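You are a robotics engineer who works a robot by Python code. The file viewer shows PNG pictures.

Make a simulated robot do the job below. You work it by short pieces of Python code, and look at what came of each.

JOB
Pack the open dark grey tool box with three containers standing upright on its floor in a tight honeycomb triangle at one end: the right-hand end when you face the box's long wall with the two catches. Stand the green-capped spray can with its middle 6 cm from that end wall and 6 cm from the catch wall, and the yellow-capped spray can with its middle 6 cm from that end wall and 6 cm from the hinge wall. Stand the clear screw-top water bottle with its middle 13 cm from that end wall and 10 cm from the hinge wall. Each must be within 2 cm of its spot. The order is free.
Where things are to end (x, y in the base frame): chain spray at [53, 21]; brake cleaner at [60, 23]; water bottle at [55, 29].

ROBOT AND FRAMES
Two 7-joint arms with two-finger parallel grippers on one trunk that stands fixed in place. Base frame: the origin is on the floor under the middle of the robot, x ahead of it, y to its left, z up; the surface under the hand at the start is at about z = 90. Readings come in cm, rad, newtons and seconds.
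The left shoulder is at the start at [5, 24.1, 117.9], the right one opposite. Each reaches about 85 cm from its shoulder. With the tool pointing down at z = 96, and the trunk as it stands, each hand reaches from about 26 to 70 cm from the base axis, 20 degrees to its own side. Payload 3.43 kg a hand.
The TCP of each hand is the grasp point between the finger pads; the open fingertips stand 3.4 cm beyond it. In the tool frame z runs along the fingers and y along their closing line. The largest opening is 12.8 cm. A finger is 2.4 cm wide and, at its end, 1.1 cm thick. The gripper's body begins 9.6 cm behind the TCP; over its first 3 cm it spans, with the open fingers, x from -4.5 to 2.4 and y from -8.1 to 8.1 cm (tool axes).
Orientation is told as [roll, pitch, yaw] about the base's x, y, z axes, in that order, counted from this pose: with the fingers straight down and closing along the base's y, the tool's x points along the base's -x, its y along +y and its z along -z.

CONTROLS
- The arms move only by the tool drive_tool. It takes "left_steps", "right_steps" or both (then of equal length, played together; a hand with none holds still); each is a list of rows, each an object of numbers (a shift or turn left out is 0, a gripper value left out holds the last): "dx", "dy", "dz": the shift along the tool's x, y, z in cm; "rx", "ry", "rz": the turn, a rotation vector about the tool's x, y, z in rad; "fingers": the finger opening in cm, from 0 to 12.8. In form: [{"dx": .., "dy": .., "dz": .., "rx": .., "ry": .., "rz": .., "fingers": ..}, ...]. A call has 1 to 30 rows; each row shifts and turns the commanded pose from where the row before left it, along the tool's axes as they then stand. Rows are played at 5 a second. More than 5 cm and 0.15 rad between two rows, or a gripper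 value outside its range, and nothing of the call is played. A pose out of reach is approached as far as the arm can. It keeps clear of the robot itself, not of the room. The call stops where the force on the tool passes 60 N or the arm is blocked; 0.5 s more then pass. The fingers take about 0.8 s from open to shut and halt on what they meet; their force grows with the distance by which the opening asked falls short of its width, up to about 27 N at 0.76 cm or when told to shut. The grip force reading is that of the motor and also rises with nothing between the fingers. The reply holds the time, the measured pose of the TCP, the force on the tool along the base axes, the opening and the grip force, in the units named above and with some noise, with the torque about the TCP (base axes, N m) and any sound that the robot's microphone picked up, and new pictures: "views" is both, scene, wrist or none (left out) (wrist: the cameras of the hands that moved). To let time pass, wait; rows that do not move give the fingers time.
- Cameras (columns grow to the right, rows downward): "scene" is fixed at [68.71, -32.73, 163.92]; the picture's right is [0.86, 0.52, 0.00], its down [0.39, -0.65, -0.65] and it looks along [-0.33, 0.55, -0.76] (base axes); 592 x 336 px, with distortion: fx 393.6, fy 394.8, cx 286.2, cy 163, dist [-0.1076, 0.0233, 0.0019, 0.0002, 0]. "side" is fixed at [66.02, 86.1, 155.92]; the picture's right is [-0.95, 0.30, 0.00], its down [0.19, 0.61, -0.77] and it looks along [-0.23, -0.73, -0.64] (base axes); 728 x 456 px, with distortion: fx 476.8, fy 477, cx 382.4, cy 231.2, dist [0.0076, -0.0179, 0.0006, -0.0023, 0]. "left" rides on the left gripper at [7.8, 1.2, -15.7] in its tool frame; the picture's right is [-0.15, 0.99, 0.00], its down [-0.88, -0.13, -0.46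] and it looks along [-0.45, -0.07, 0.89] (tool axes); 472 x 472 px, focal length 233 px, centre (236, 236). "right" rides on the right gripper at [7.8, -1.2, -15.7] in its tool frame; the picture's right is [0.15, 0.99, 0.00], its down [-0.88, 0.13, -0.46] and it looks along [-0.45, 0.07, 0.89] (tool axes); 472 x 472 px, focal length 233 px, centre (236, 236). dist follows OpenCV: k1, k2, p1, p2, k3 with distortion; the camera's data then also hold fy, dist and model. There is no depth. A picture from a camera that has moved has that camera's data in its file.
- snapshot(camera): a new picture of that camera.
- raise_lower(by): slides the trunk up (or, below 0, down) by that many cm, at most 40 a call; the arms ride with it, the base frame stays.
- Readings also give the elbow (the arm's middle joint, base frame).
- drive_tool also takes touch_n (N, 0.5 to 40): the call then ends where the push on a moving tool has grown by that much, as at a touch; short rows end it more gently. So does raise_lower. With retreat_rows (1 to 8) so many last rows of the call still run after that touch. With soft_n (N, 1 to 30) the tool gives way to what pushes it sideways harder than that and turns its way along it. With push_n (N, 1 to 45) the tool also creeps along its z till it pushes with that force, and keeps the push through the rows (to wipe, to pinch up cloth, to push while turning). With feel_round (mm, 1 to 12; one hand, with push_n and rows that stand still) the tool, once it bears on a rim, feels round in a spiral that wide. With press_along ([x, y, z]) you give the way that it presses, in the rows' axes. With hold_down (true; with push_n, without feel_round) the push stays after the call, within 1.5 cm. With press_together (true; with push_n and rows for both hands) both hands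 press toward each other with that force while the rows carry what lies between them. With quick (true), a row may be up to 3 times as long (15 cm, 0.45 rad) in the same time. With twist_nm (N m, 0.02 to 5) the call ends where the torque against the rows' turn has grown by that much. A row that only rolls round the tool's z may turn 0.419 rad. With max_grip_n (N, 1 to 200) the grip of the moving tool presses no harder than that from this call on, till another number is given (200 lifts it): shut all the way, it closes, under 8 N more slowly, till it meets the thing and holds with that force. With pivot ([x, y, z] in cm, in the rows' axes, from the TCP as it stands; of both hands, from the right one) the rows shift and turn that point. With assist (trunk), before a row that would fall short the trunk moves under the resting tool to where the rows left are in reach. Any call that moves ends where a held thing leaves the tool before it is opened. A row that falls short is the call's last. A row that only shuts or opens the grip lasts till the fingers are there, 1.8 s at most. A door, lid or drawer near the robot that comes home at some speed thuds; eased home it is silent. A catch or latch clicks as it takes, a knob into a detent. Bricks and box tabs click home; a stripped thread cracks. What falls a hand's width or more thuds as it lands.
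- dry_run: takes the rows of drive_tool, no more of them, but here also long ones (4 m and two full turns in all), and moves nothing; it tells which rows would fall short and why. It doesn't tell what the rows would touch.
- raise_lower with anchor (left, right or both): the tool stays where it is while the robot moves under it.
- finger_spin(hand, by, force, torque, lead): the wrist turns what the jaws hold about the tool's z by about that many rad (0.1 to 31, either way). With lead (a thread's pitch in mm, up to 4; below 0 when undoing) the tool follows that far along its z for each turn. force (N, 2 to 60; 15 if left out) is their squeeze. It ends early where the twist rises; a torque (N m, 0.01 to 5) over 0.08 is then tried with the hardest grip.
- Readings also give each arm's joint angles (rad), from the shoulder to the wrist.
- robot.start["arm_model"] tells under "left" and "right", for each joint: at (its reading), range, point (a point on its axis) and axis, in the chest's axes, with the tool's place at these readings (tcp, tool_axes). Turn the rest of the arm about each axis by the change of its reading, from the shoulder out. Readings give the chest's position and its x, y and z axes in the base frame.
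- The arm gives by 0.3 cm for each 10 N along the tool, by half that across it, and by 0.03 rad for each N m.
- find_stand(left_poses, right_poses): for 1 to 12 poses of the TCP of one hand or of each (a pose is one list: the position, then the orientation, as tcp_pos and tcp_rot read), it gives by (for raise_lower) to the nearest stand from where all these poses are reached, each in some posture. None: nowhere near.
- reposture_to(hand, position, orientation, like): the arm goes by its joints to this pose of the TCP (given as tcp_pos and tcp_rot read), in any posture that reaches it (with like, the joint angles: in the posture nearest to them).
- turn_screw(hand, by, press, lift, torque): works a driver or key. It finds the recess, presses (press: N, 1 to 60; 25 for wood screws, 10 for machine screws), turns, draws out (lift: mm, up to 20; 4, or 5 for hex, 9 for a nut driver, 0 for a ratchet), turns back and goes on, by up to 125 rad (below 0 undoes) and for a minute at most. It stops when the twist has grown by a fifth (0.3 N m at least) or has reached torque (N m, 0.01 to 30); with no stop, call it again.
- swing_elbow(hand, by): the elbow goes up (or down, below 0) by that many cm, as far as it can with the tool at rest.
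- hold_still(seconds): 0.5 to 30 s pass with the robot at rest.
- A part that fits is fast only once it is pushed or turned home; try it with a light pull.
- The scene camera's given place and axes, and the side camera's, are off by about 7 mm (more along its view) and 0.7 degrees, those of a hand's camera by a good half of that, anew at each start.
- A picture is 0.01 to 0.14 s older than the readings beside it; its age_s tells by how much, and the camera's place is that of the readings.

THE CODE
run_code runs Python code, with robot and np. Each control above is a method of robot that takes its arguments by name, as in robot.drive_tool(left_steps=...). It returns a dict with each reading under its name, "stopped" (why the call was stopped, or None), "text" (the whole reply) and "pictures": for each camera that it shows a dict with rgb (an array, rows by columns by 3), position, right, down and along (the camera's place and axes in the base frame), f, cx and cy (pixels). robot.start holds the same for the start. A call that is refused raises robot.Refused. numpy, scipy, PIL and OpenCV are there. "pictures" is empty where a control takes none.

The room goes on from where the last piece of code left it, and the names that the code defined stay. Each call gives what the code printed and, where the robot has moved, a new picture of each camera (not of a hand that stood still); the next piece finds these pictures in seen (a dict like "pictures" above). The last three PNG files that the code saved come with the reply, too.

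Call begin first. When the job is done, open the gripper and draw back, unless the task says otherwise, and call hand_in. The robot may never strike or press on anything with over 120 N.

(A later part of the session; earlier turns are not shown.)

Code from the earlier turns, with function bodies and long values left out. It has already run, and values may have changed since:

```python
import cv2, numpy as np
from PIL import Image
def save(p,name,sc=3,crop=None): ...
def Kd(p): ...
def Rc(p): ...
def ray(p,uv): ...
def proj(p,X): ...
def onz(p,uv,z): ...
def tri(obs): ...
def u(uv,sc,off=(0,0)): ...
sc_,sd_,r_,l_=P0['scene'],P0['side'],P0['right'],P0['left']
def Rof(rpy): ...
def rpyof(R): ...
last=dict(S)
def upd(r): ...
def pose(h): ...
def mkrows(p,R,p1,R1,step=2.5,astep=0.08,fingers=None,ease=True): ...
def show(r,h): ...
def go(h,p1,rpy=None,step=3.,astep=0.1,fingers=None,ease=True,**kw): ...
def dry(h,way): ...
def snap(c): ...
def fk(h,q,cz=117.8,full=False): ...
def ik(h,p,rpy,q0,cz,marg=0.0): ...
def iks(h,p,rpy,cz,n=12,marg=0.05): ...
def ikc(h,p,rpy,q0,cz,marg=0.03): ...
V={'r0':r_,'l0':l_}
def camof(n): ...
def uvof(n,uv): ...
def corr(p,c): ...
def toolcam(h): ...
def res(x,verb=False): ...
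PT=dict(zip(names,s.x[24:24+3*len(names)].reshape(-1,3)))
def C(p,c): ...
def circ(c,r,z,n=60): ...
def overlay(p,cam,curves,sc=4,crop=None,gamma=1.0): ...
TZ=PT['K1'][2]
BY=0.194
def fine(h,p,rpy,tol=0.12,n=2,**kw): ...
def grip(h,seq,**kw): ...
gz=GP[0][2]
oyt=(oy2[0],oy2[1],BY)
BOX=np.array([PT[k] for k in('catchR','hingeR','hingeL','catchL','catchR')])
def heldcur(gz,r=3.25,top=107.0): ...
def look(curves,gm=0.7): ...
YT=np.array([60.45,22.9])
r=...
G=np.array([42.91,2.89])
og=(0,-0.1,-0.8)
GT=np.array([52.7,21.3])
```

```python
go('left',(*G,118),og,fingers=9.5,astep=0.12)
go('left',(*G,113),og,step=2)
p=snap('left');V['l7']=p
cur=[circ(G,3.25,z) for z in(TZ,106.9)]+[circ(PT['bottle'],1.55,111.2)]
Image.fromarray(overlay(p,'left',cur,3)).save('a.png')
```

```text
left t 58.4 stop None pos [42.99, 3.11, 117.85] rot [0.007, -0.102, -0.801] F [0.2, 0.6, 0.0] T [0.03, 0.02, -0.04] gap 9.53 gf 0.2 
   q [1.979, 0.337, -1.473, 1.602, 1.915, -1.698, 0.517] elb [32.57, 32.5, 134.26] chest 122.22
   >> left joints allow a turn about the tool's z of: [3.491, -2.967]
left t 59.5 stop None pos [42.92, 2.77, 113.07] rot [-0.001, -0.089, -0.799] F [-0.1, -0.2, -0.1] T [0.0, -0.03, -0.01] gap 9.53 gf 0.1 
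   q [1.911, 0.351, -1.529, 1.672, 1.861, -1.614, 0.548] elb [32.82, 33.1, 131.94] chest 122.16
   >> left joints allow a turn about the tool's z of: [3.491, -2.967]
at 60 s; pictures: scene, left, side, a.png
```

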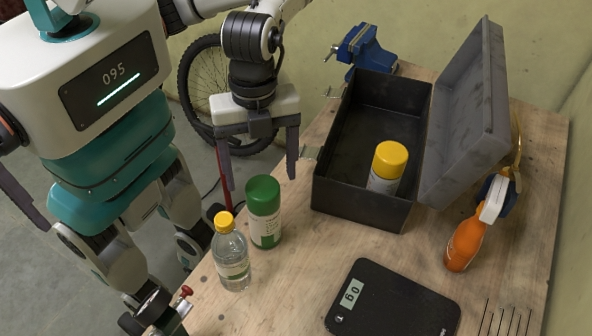

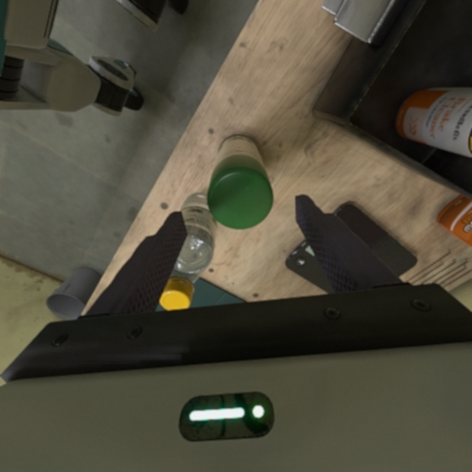

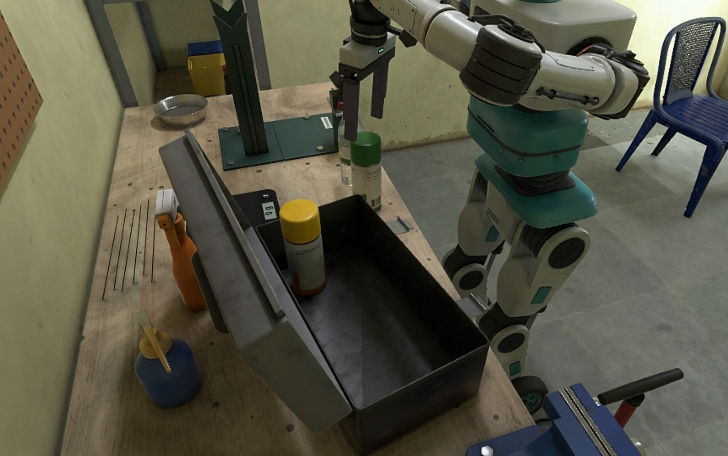

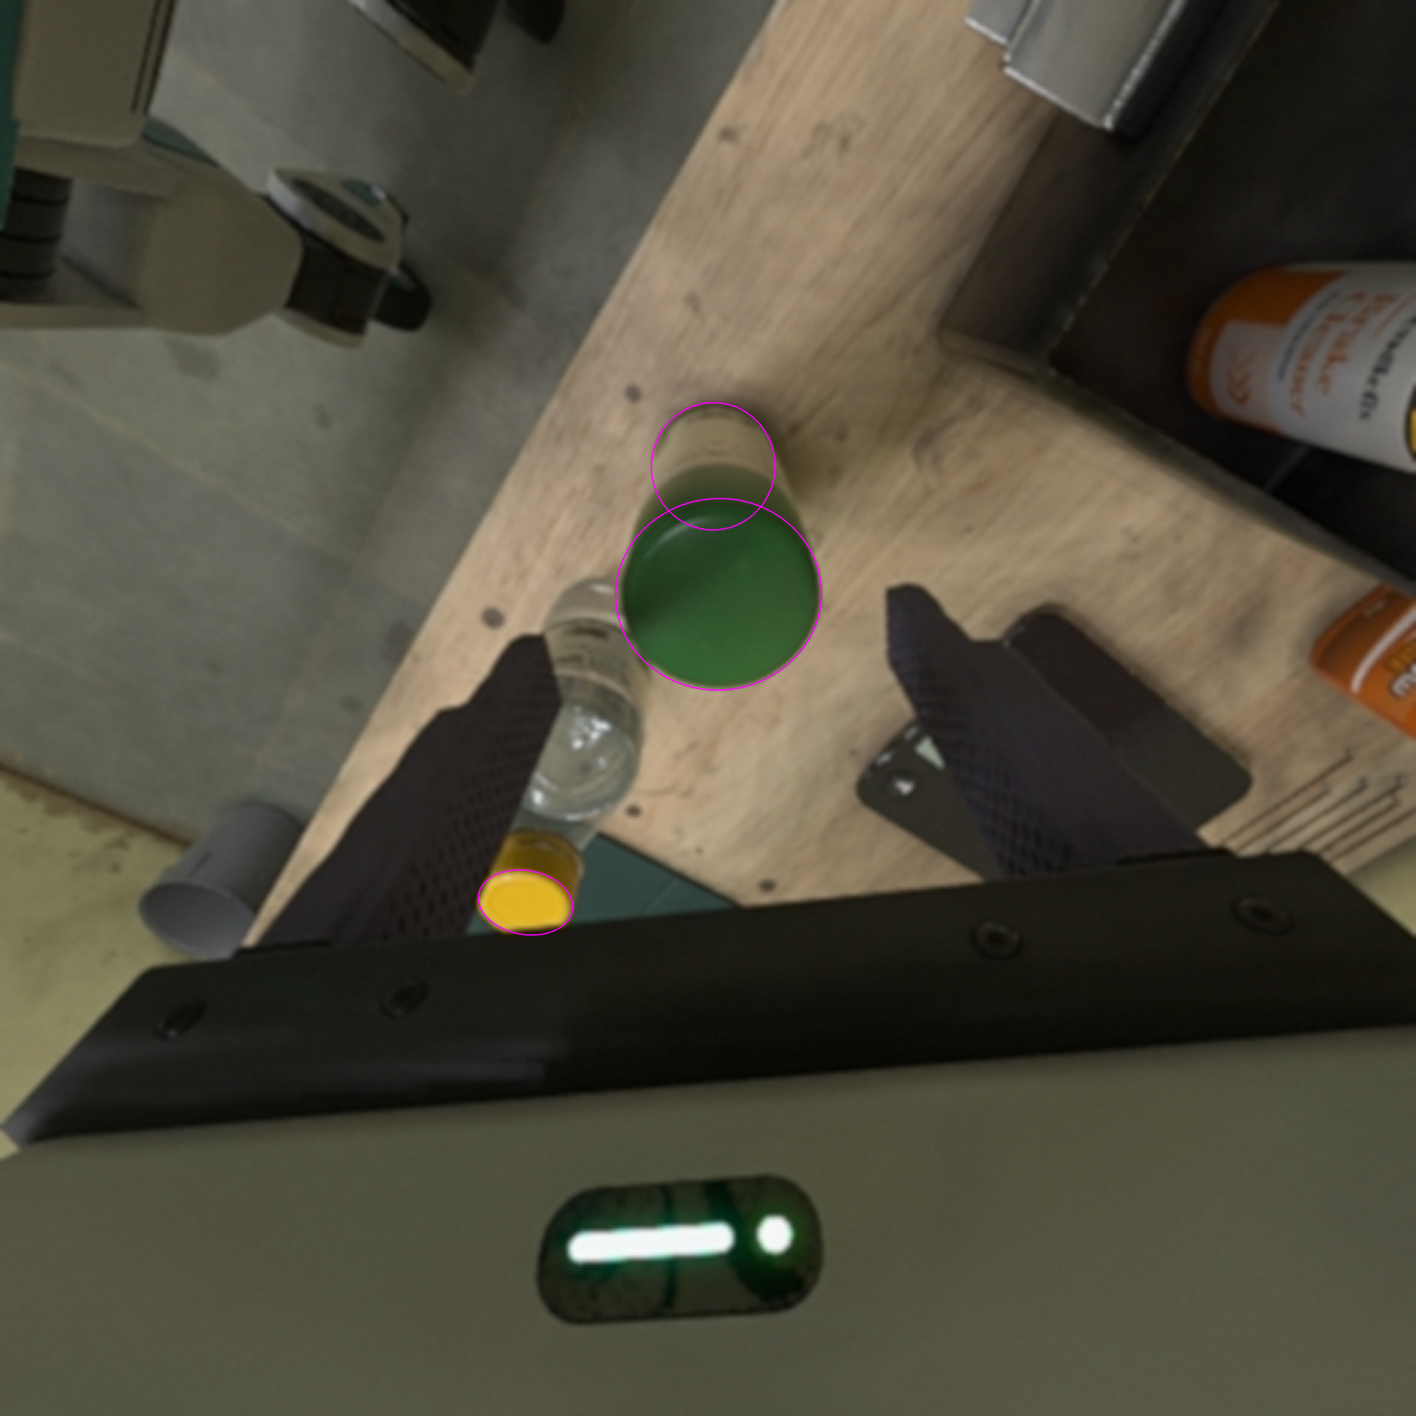

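```python
r=go('left',(*G,100.8),og,step=2,touch_n=5)
if not r['stopped']:
    grip('left',[8.5,7.5,7.0])
    grip('left',[0,0,0],max_grip_n=22)
    GP=pose('left');gz=GP[0][2];og2=tuple(last['left_tcp_rot'])
    go('left',GP[0]+[0,0,2],None,step=1)
    r=upd(robot.hold_still(seconds=0.6));show(r,'left')
```

```text
left t 64.9 stop None pos [42.96, 2.73, 100.69] rot [-0.005, -0.099, -0.799] F [-0.3, 0.6, 0.3] T [-0.01, 0.0, -0.02] gap 9.53 gf 0.0 
   q [1.728, 0.377, -1.689, 1.787, 1.648, -1.398, 0.604] elb [34.31, 33.85, 126.56] chest 122.17
   >> left joints allow a turn about the tool's z of: [3.491, -2.443]
left t 66.0 stop None pos [42.96, 2.77, 100.67] rot [-0.006, -0.108, -0.798] F [1.2, -0.9, 0.0] T [0.03, -0.02, -0.02] gap 7.03 gf 0.0 
   q [1.726, 0.384, -1.688, 1.796, 1.641, -1.391, 0.606] elb [34.08, 33.8, 126.59] chest 122.18
   >> left joints allow a turn about the tool's z of: [3.491, -2.443]
left t 67.0 stop None pos [42.92, 2.75, 100.68] rot [-0.004, -0.108, -0.798] F [-0.2, -0.3, -1.0] T [0.04, -0.03, 0.02] gap 6.54 gf 20.8 
   q [1.728, 0.382, -1.688, 1.798, 1.641, -1.391, 0.609] elb [34.11, 33.84, 126.54] chest 122.18
   >> left joints allow a turn about the tool's z of: [3.491, -2.443]
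left t 68.0 stop None pos [42.82, 2.84, 102.65] rot [-0.005, -0.106, -0.799] F [0.6, 0.1, -3.4] T [0.0, -0.01, 0.01] gap 6.54 gf 20.9 
   q [1.754, 0.386, -1.656, 1.794, 1.677, -1.426, 0.602] elb [33.85, 34.06, 127.64] chest 122.17
   >> left joints allow a turn about the tool's z of: [3.491, -2.443]
left t 68.6 stop None pos [42.85, 2.84, 102.65] rot [-0.004, -0.107, -0.799] F [-0.3, 0.2, -2.9] T [0.01, 0.01, 0.02] gap 6.54 gf 21.3 
   q [1.754, 0.386, -1.656, 1.792, 1.677, -1.426, 0.602] elb [33.85, 34.06, 127.64] chest 122.17
at 69 s; pictures: scene, left, side
```

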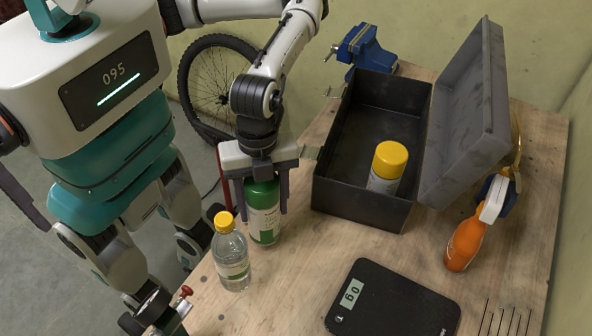

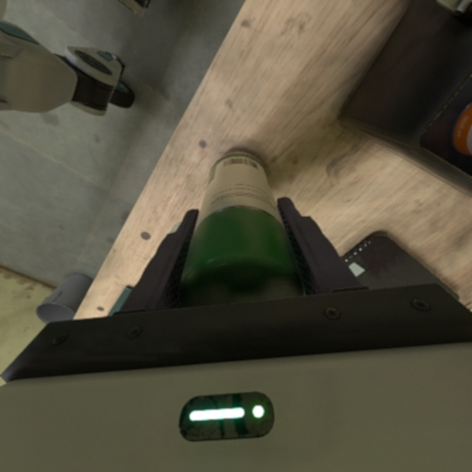

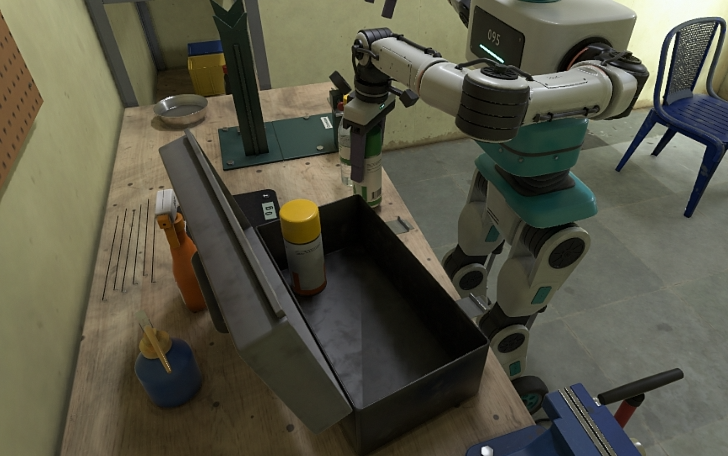

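```python
GT=np.array([52.62,21.3]);ogt=(og2[0],og2[1],BY)
go('left',(*G,120.5),og2,step=2.2)
go('left',(*GT,120.5),ogt,step=2.2,astep=0.1)
r=upd(robot.hold_still(seconds=0.6));show(r,'left')
look(heldcur(gz)+[BOX])
```

```text
left t 71.4 stop None pos [43.0, 2.95, 120.62] rot [-0.004, -0.107, -0.799] F [0.0, 0.4, -2.8] T [-0.01, -0.01, -0.02] gap 6.54 gf 20.9 
   q [2.023, 0.323, -1.452, 1.541, 1.958, -1.733, 0.494] elb [31.9, 32.33, 135.66] chest 122.19
   >> left joints allow a turn about the tool's z of: [3.491, -2.967]
left t 74.8 stop None pos [52.67, 21.15, 120.47] rot [-0.003, -0.112, 0.197] F [0.0, 0.0, -2.0] T [0.01, 0.01, 0.0] gap 6.54 gf 21.4 
   q [2.053, 0.595, -1.625, 1.351, 1.827, -1.801, 0.97] elb [28.61, 39.7, 134.64] chest 122.44
   >> left joints allow a turn about the tool's z of: [3.84, -2.094]
left t 75.4 stop None pos [52.67, 21.14, 120.46] rot [-0.002, -0.112, 0.196] F [0.3, 0.4, -3.0] T [-0.03, -0.01, 0.02] gap 6.54 gf 21.0 
   q [2.053, 0.593, -1.625, 1.351, 1.827, -1.801, 0.969] elb [28.61, 39.7, 134.64] chest 122.44
at 75 s; pictures: scene, left, side, a.png, b.png, c.png
```

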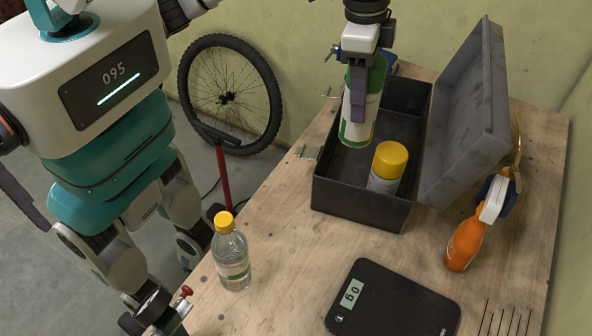

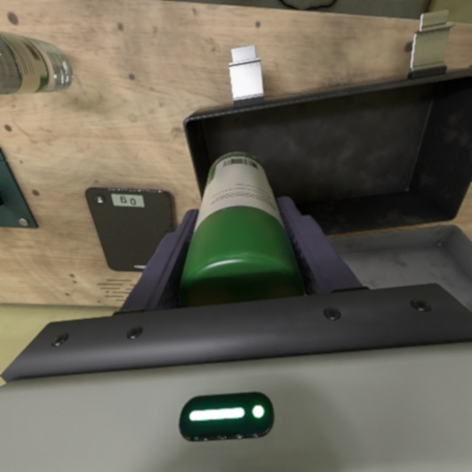

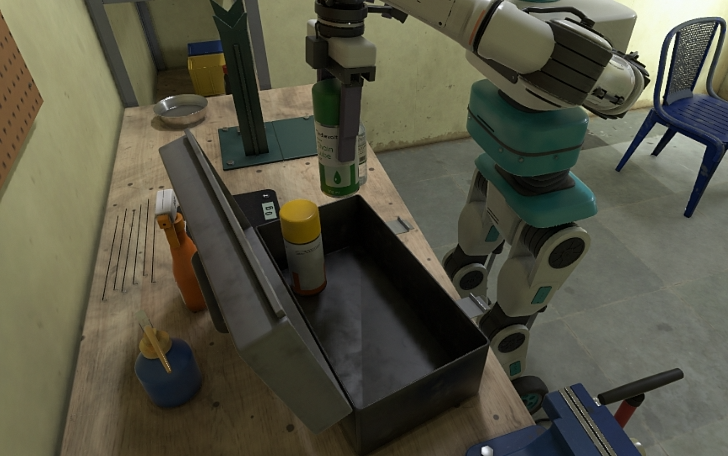

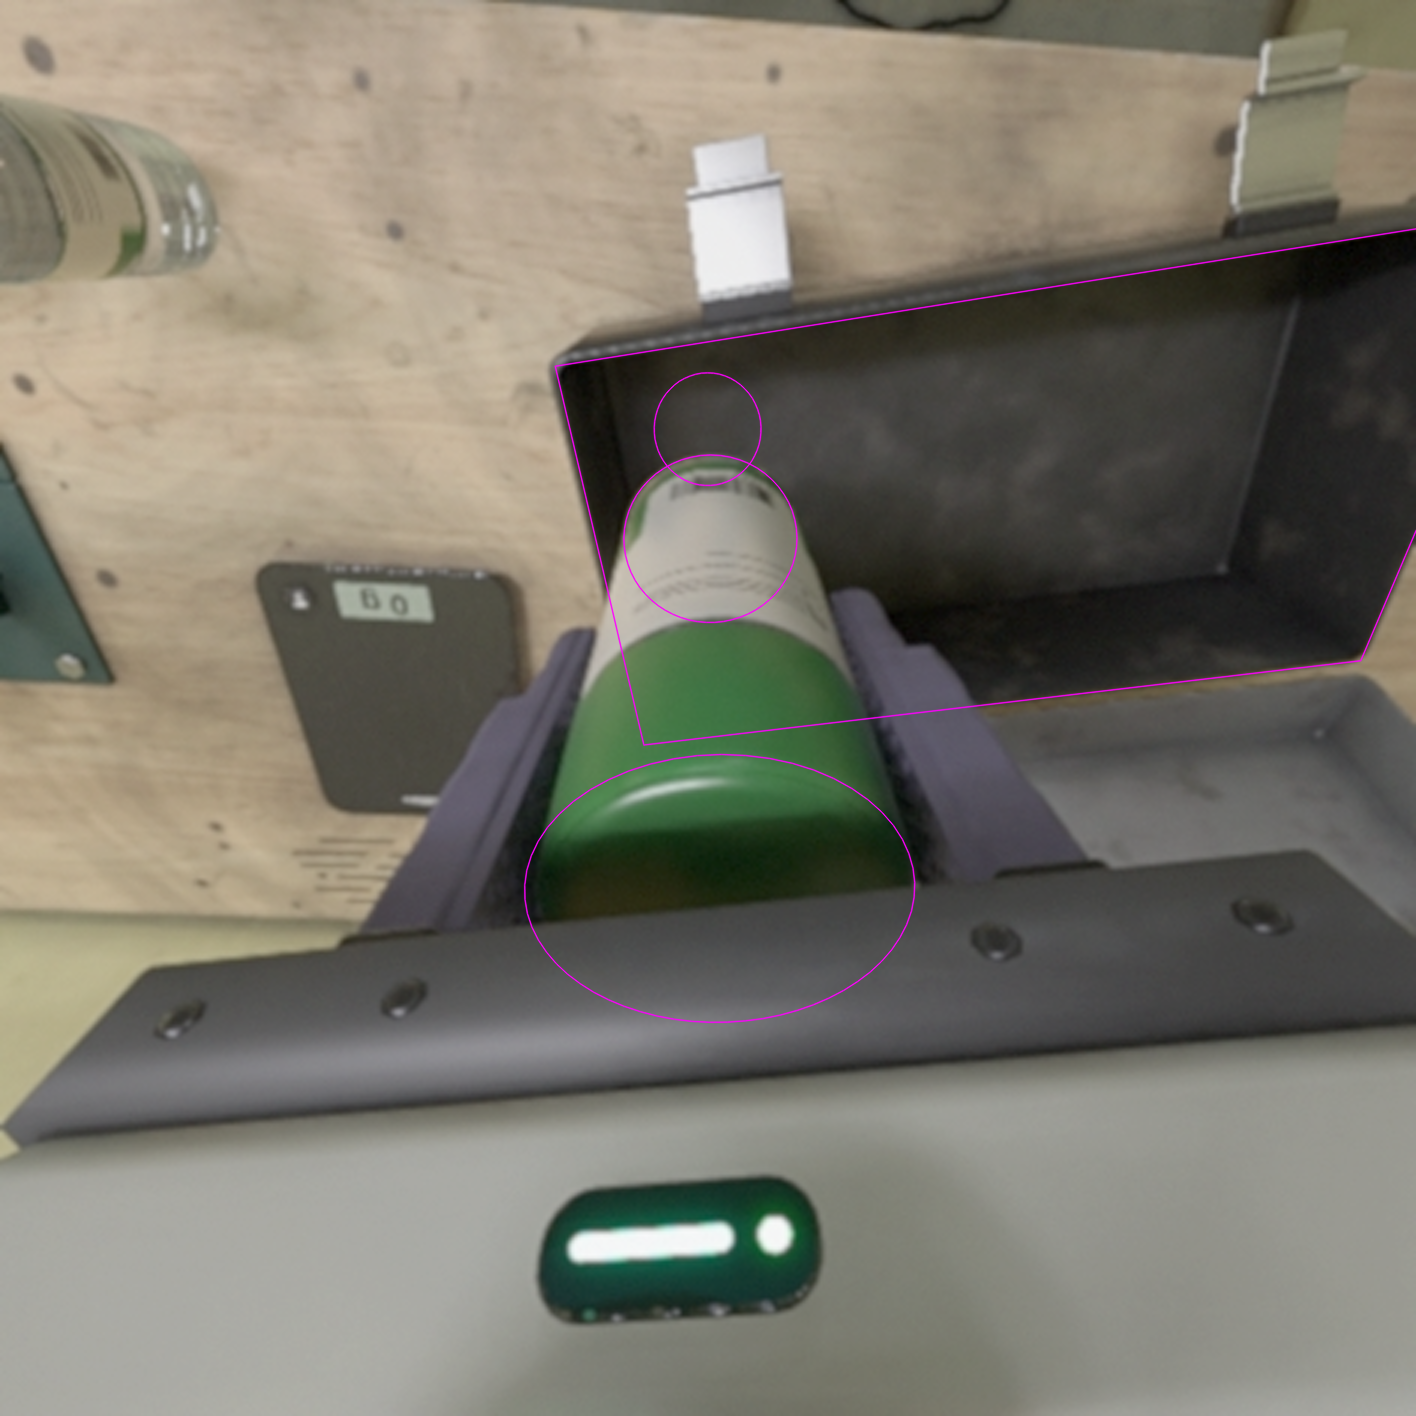

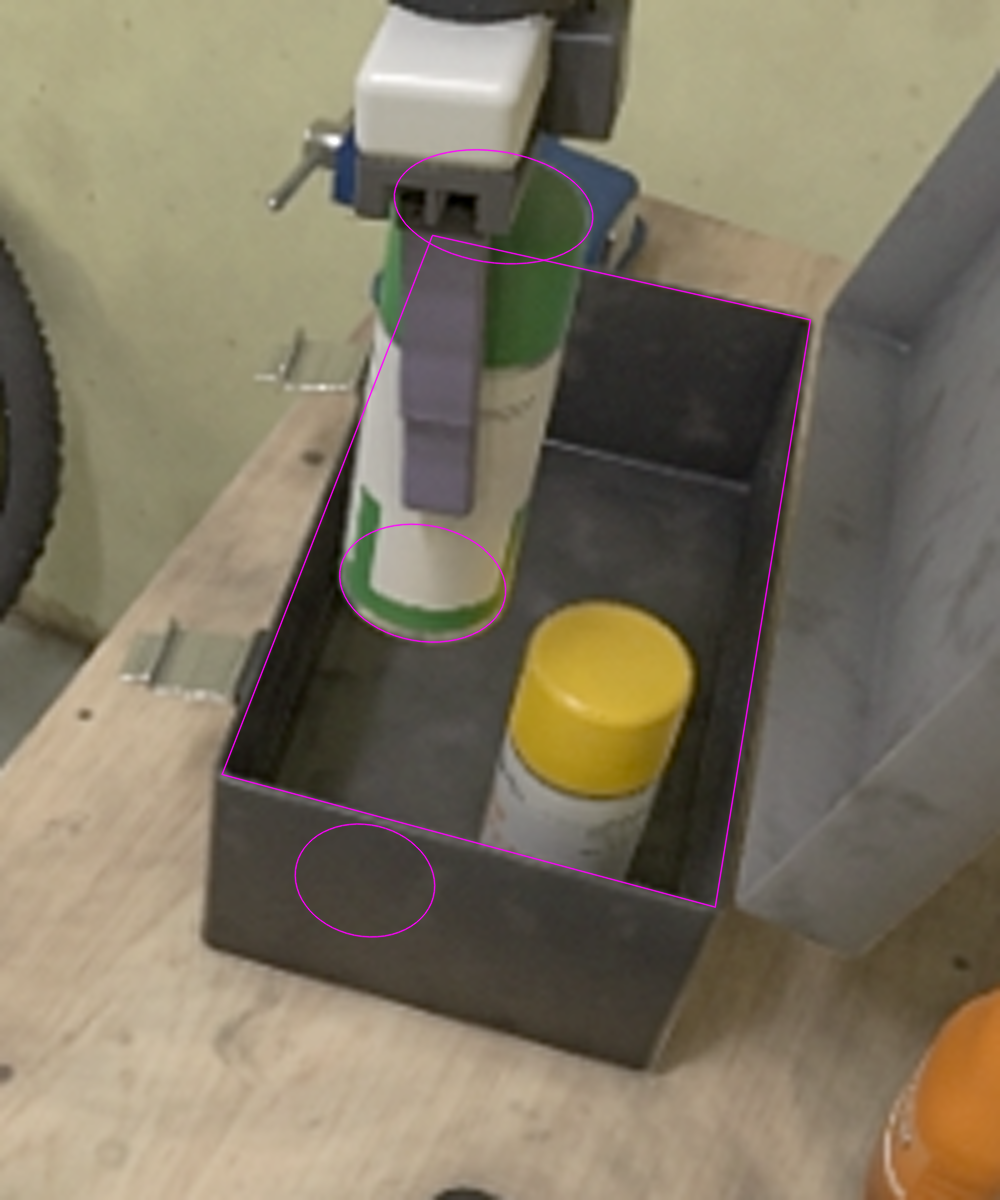

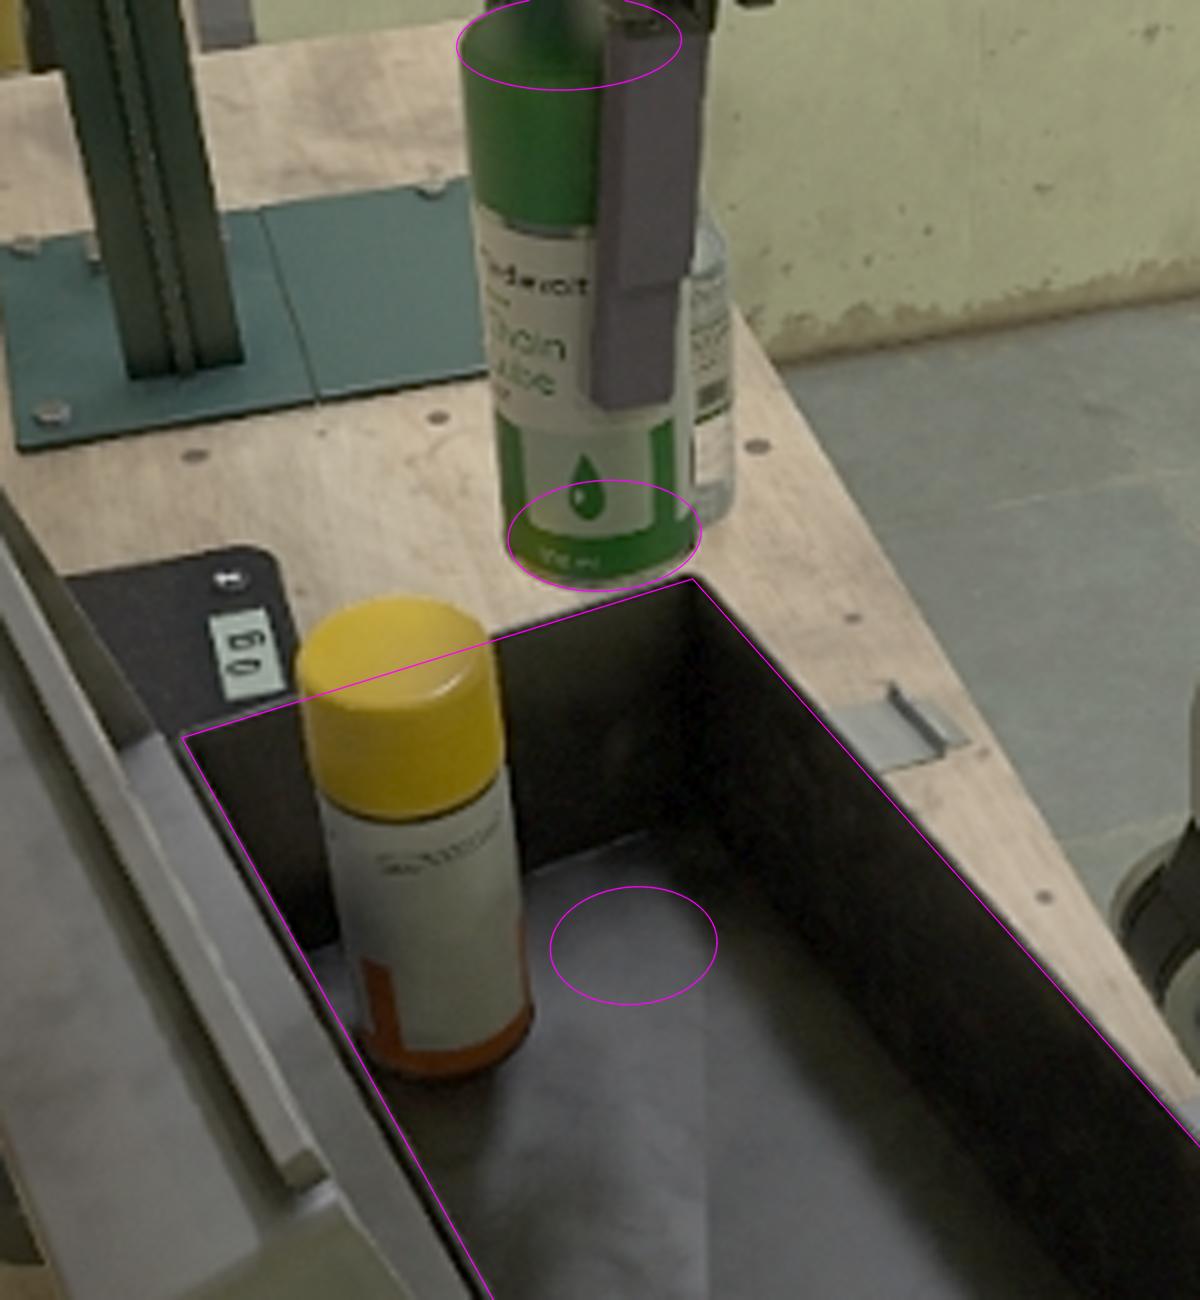

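```python
r=go('left',(*GT,gz+1.8),ogt,step=2,touch_n=4)
if not r['stopped']:
    r=go('left',(*GT,gz-0.5),ogt,step=0.15,ease=False,touch_n=3)
r=upd(robot.hold_still(seconds=0.6));show(r,'left');print(gz)
```

```text
left t 83.0 stop None pos [52.67, 21.3, 102.64] rot [-0.003, -0.104, 0.189] F [0.3, -0.1, -1.5] T [-0.01, -0.03, 0.0] gap 6.54 gf 20.6 
   q [1.791, 0.703, -1.763, 1.597, 1.646, -1.464, 1.07] elb [29.58, 42.6, 127.61] chest 122.44
   >> left joints allow a turn about the tool's z of: [4.014, -1.92]
left t 86.0 stop stopped in row 13 (left hand): the force on the tool changed by as much as was asked; the commanded pose now lies on the row's line, as far along as the tool got pos [52.6, 21.28, 101.21] rot [-0.003, -0.104, 0.189] F [-0.8, 0.6, -2.1] T [0.0, 0.03, 0.01] gap 6.54 gf 20.7 
   q [1.763, 0.705, -1.77, 1.606, 1.623, -1.442, 1.079] elb [29.45, 42.56, 126.73] chest 122.43
   >> left joints allow a turn about the tool's z of: [4.014, -1.92]
   >> stopped in row 13 (left hand): the force on the tool changed by as much as was asked; the commanded pose now lies on the row's line, as far along as the tool got
left t 86.7 stop None pos [52.61, 21.28, 101.21] rot [-0.003, -0.102, 0.191] F [-0.3, -0.7, -3.1] T [0.02, 0.01, 0.0] gap 6.54 gf 21.1 
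   q [1.763, 0.705, -1.77, 1.604, 1.623, -1.442, 1.079] elb [29.45, 42.56, 126.73] chest 122.44
100.68
at 87 s; pictures: scene, left, side
```

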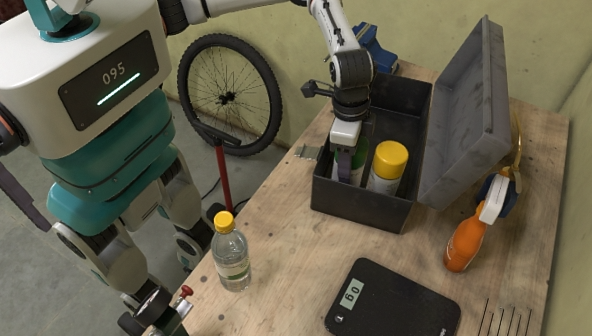

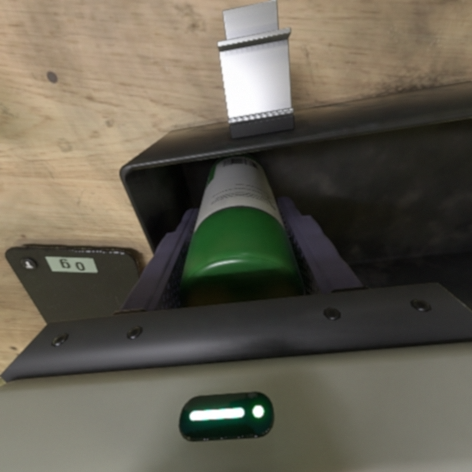

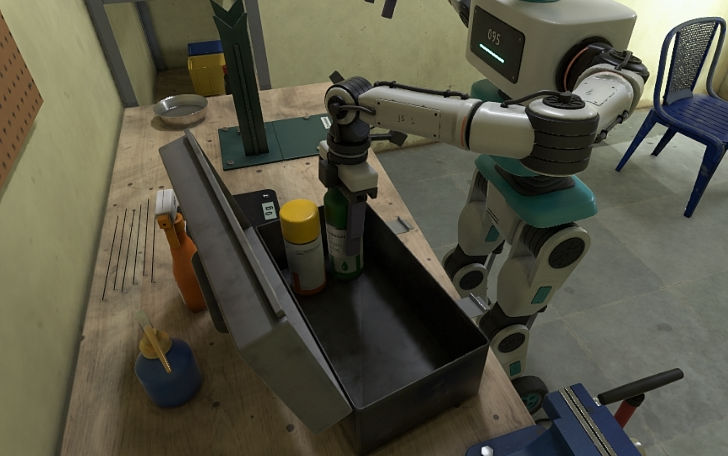

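```python
def settle(thr=-1.0,n=5):
    for i in range(n):
        go('left',pose('left')[0]+[0,0,-0.1],None,ease=False)
        r=upd(robot.hold_still(seconds=0.8));print('F',r['left_force'],r['left_tcp_pos'])
        if r['left_force'][2]>thr: return True
    return False
if settle():
    grip('left',[6.8,7.2,7.7,7.7])
    r=upd(robot.hold_still(seconds=0.6));show(r,'left')
```

```text
left t 87.0 stop None pos [52.61, 21.28, 101.21] rot [-0.003, -0.104, 0.191] F [-0.2, -0.2, -0.7] T [0.05, -0.01, 0.03] gap 6.54 gf 20.0 
   q [1.761, 0.705, -1.77, 1.604, 1.623, -1.442, 1.079] elb [29.45, 42.56, 126.73] chest 122.44
   >> left joints allow a turn about the tool's z of: [4.014, -1.92]
F [0.6, 0.5, -0.2] [52.6, 21.27, 101.2]
left t 89.0 stop None pos [52.59, 21.32, 100.97] rot [-0.001, -0.104, 0.196] F [0.1, -0.5, 0.2] T [0.03, 0.04, 0.02] gap 7.74 gf 0.0 
   q [1.759, 0.703, -1.77, 1.606, 1.62, -1.44, 1.086] elb [29.45, 42.56, 126.73] chest 122.44
   >> left joints allow a turn about the tool's z of: [4.014, -1.92]
left t 89.6 stop None pos [52.59, 21.31, 100.98] rot [-0.001, -0.104, 0.196] F [-0.4, 0.4, -1.3] T [0.0, -0.02, 0.0] gap 7.74 gf 0.1 
   q [1.759, 0.703, -1.77, 1.606, 1.62, -1.44, 1.086] elb [29.45, 42.56, 126.73] chest 122.44
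at 90 s; pictures: scene, left, side
```

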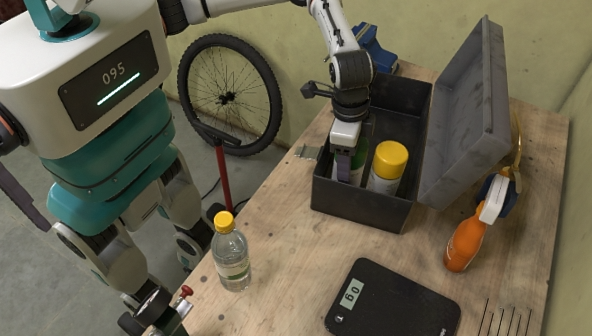

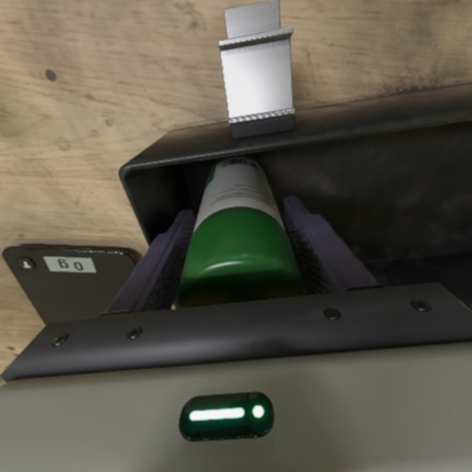

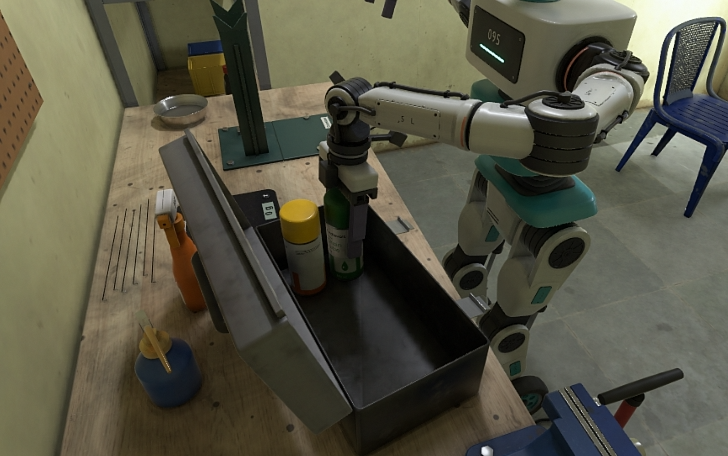

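```python
go('left',(52.6,21.3,119),None,step=1.8)
print('knob',tri([(C(sc_,'scene'),u((560,875),3)),(C(V['r3'],'right'),u((688,587),3)),(C(V['l5'],'left'),u((305,530),3))]))
print('dial',tri([(C(V['r2'],'right'),u((118,313),3)),(C(V['r3'],'right'),u((583,578),3)),(C(V['l5'],'left'),u((145,592),3))]))
B=np.array([43.0,-8.11]);ob=(0,-0.1,-0.8);BT=np.array([55.15,29.1]);obt=(0,-0.1,BY-np.pi/2)
dry('left',[((*B,119),ob),((*B,103),ob),((*B,119),ob),((41,12,119),(0,-0.1,-1.0)),((42,30,119),(0,-0.1,-1.2)),((*BT,119),obt),((*BT,103),obt)])
cans=[circ(c,3.25,z) for z in(TZ+.4,107.4) for c in((60.35,22.9),(52.6,21.3))]
look(cans+[BOX])
```

```text
left t 93.0 stop None pos [52.35, 21.25, 118.96] rot [-0.001, -0.106, 0.196] F [-0.8, 0.7, -0.7] T [0.02, -0.01, -0.03] gap 7.74 gf 0.0 
   q [2.032, 0.616, -1.635, 1.391, 1.82, -1.775, 0.983] elb [28.95, 40.11, 133.72] chest 122.47
   >> left joints allow a turn about the tool's z of: [4.014, -2.094]
knob (array([ 42.61, -18.99, 104.25]), [0.1, 0.08, 0.13])
dial (array([ 40.76, -24.09, 108.2 ]), [0.09, 0.06, 0.11])
every row is in reach
at 93 s; pictures: scene, left, side, a.png, b.png, c.png
```

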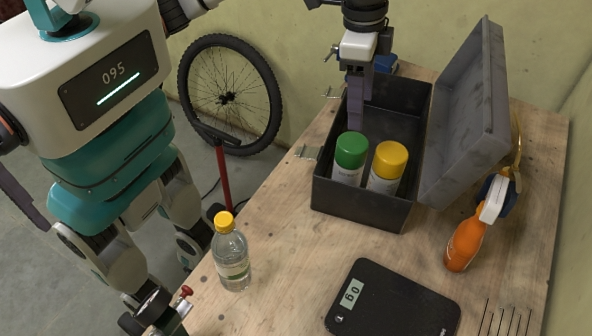

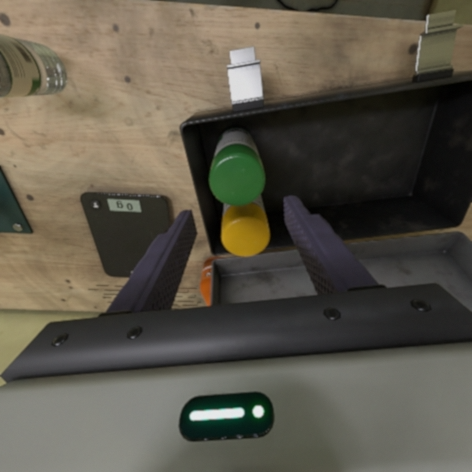

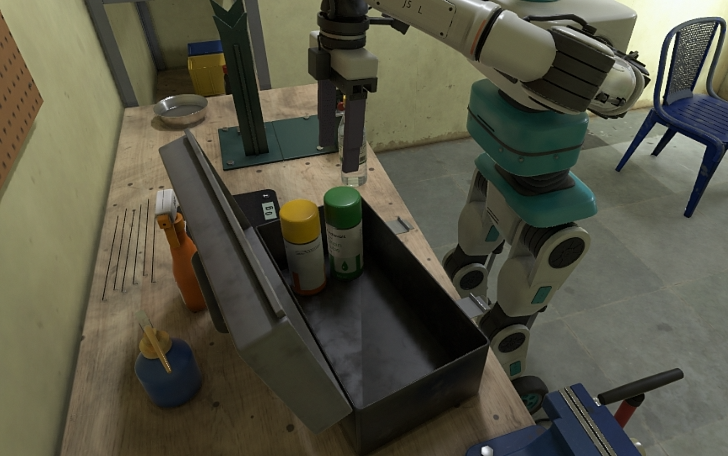

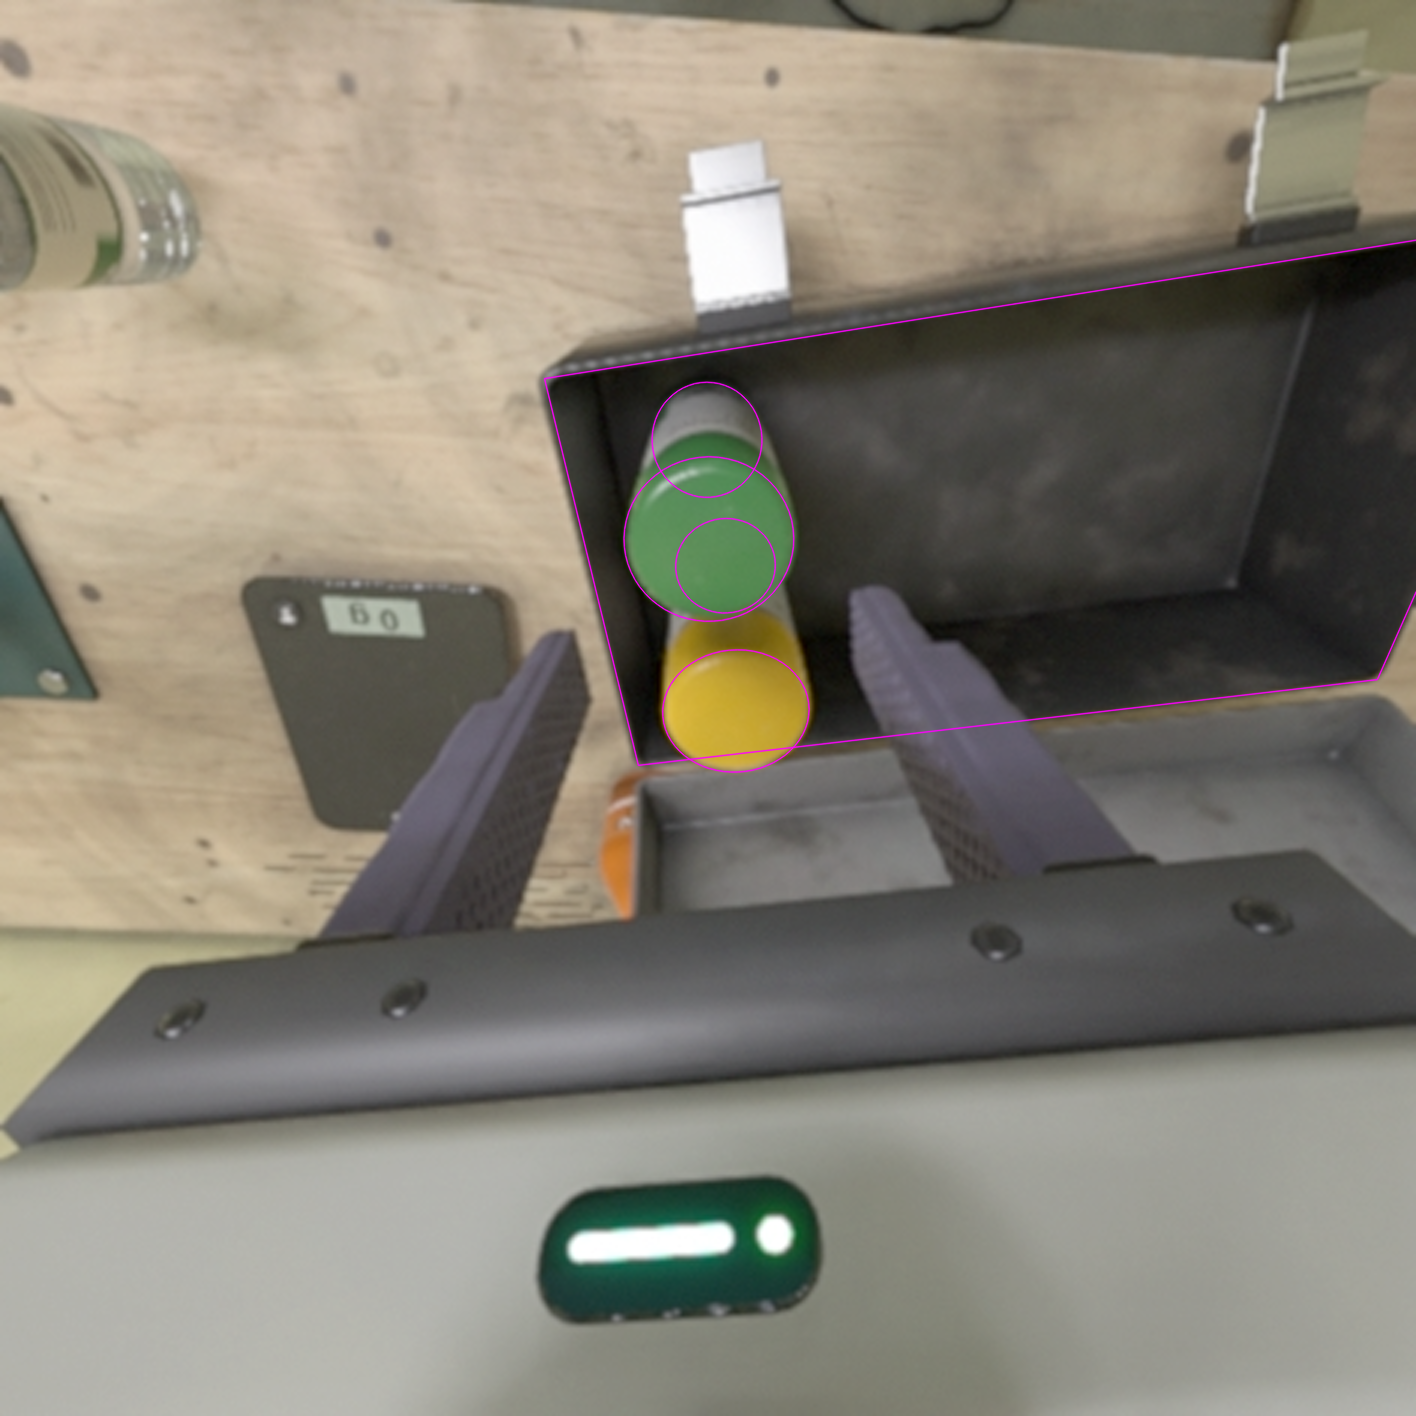

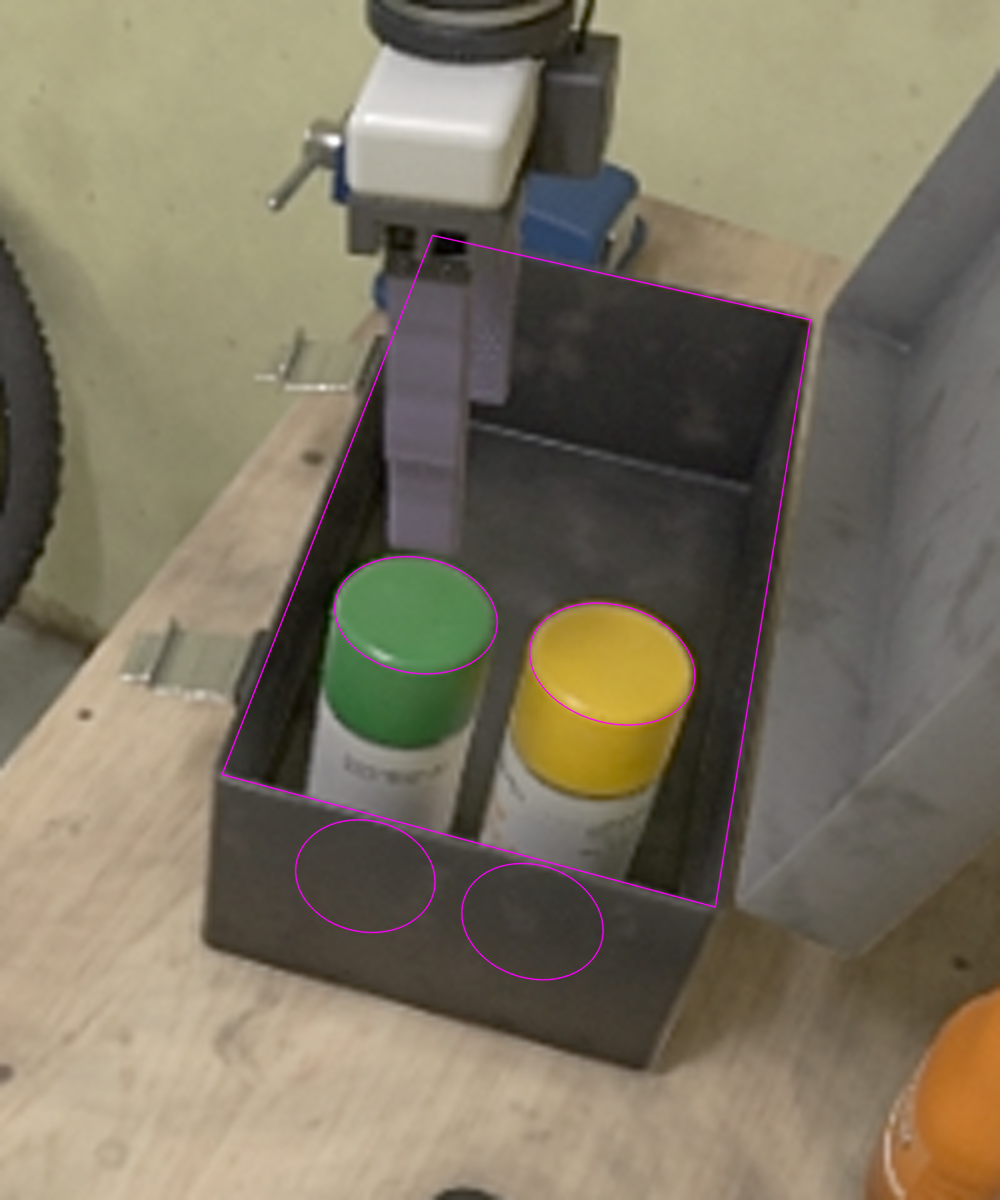

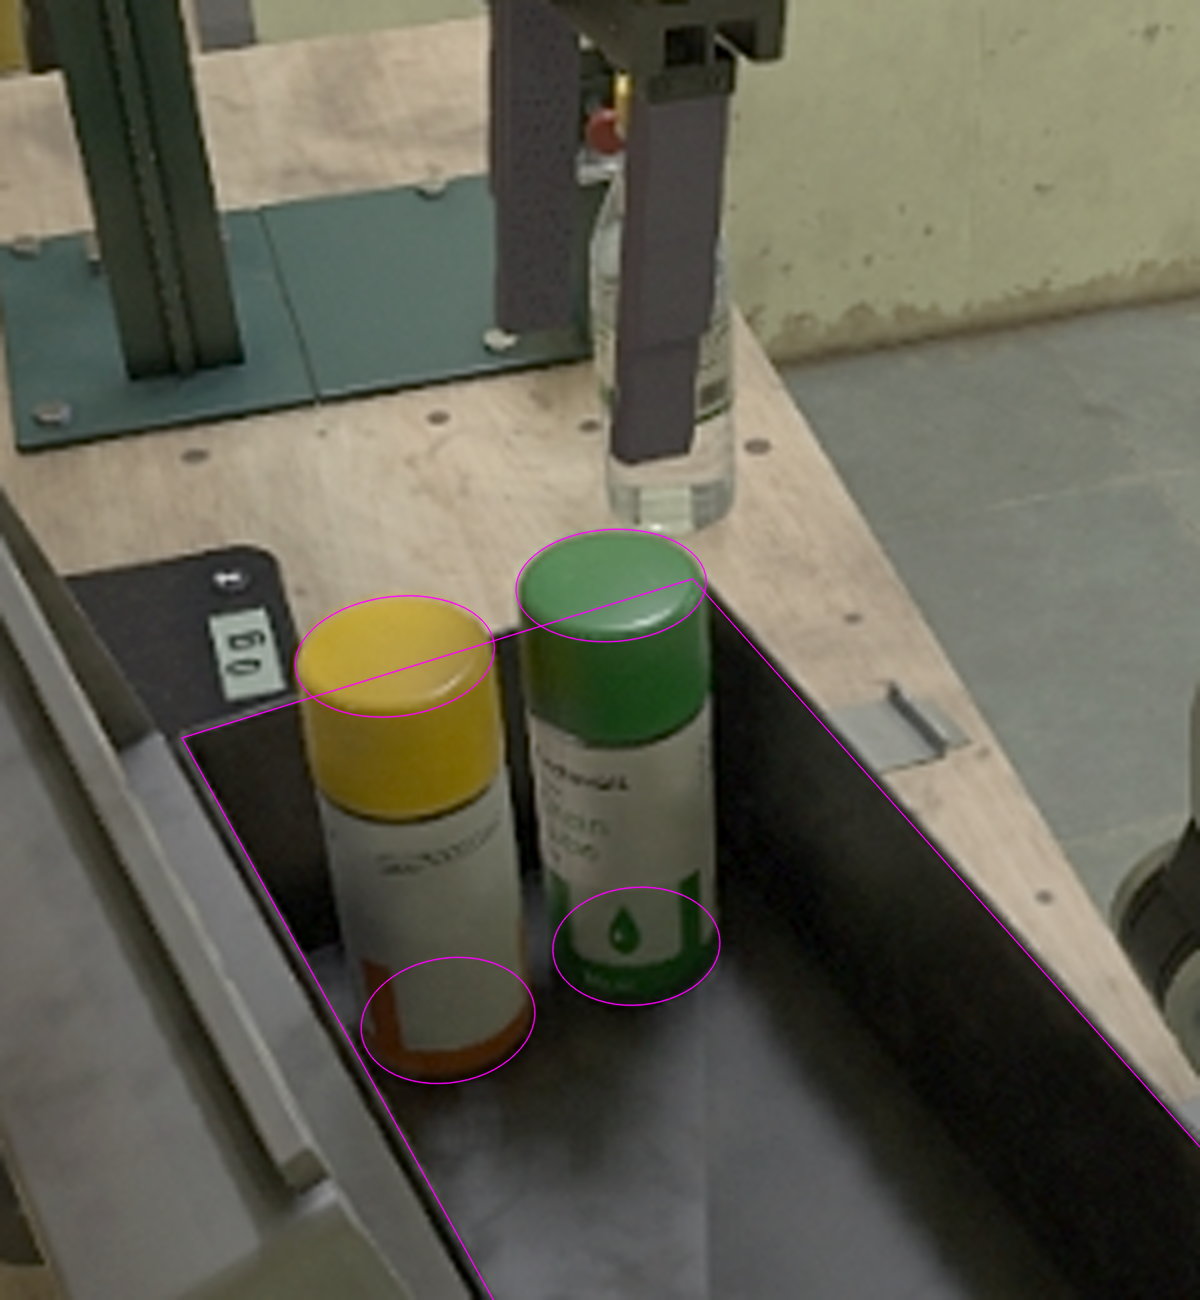

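```python
go('left',(*B,119.5),ob,fingers=9.5,astep=0.12)
go('left',(*B,116),ob,step=2)
cur=[circ(B,3.2,z) for z in(TZ+1,100,102.5)]+[circ(B,1.55,111.2)]
Image.fromarray(overlay(snap('left'),'left',cur,3)).save('a.png')
Image.fromarray(overlay(snap('side'),'side',cur[1:],9,(310,80,400,200))).save('b.png')
```

```text
left t 96.5 stop None pos [42.92, -8.01, 119.8] rot [-0.003, -0.099, -0.797] F [0.2, 0.5, -0.4] T [0.03, -0.02, 0.0] gap 9.55 gf 0.1 
   q [2.004, -0.019, -1.449, 1.25, 1.906, -1.716, 0.534] elb [33.29, 21.74, 135.6] chest 122.42
   >> left joints allow a turn about the tool's z of: [3.491, -2.793]
left t 97.6 stop None pos [43.16, -8.06, 115.86] rot [-0.002, -0.1, -0.804] F [-0.6, -0.4, -1.1] T [0.0, 0.01, -0.02] gap 9.55 gf 0.1 
   q [1.958, 0.003, -1.504, 1.326, 1.881, -1.637, 0.553] elb [33.86, 22.19, 134.19] chest 122.23
   >> left joints allow a turn about the tool's z of: [3.491, -2.793]
at 98 s; pictures: scene, left, side, a.png, b.png
```

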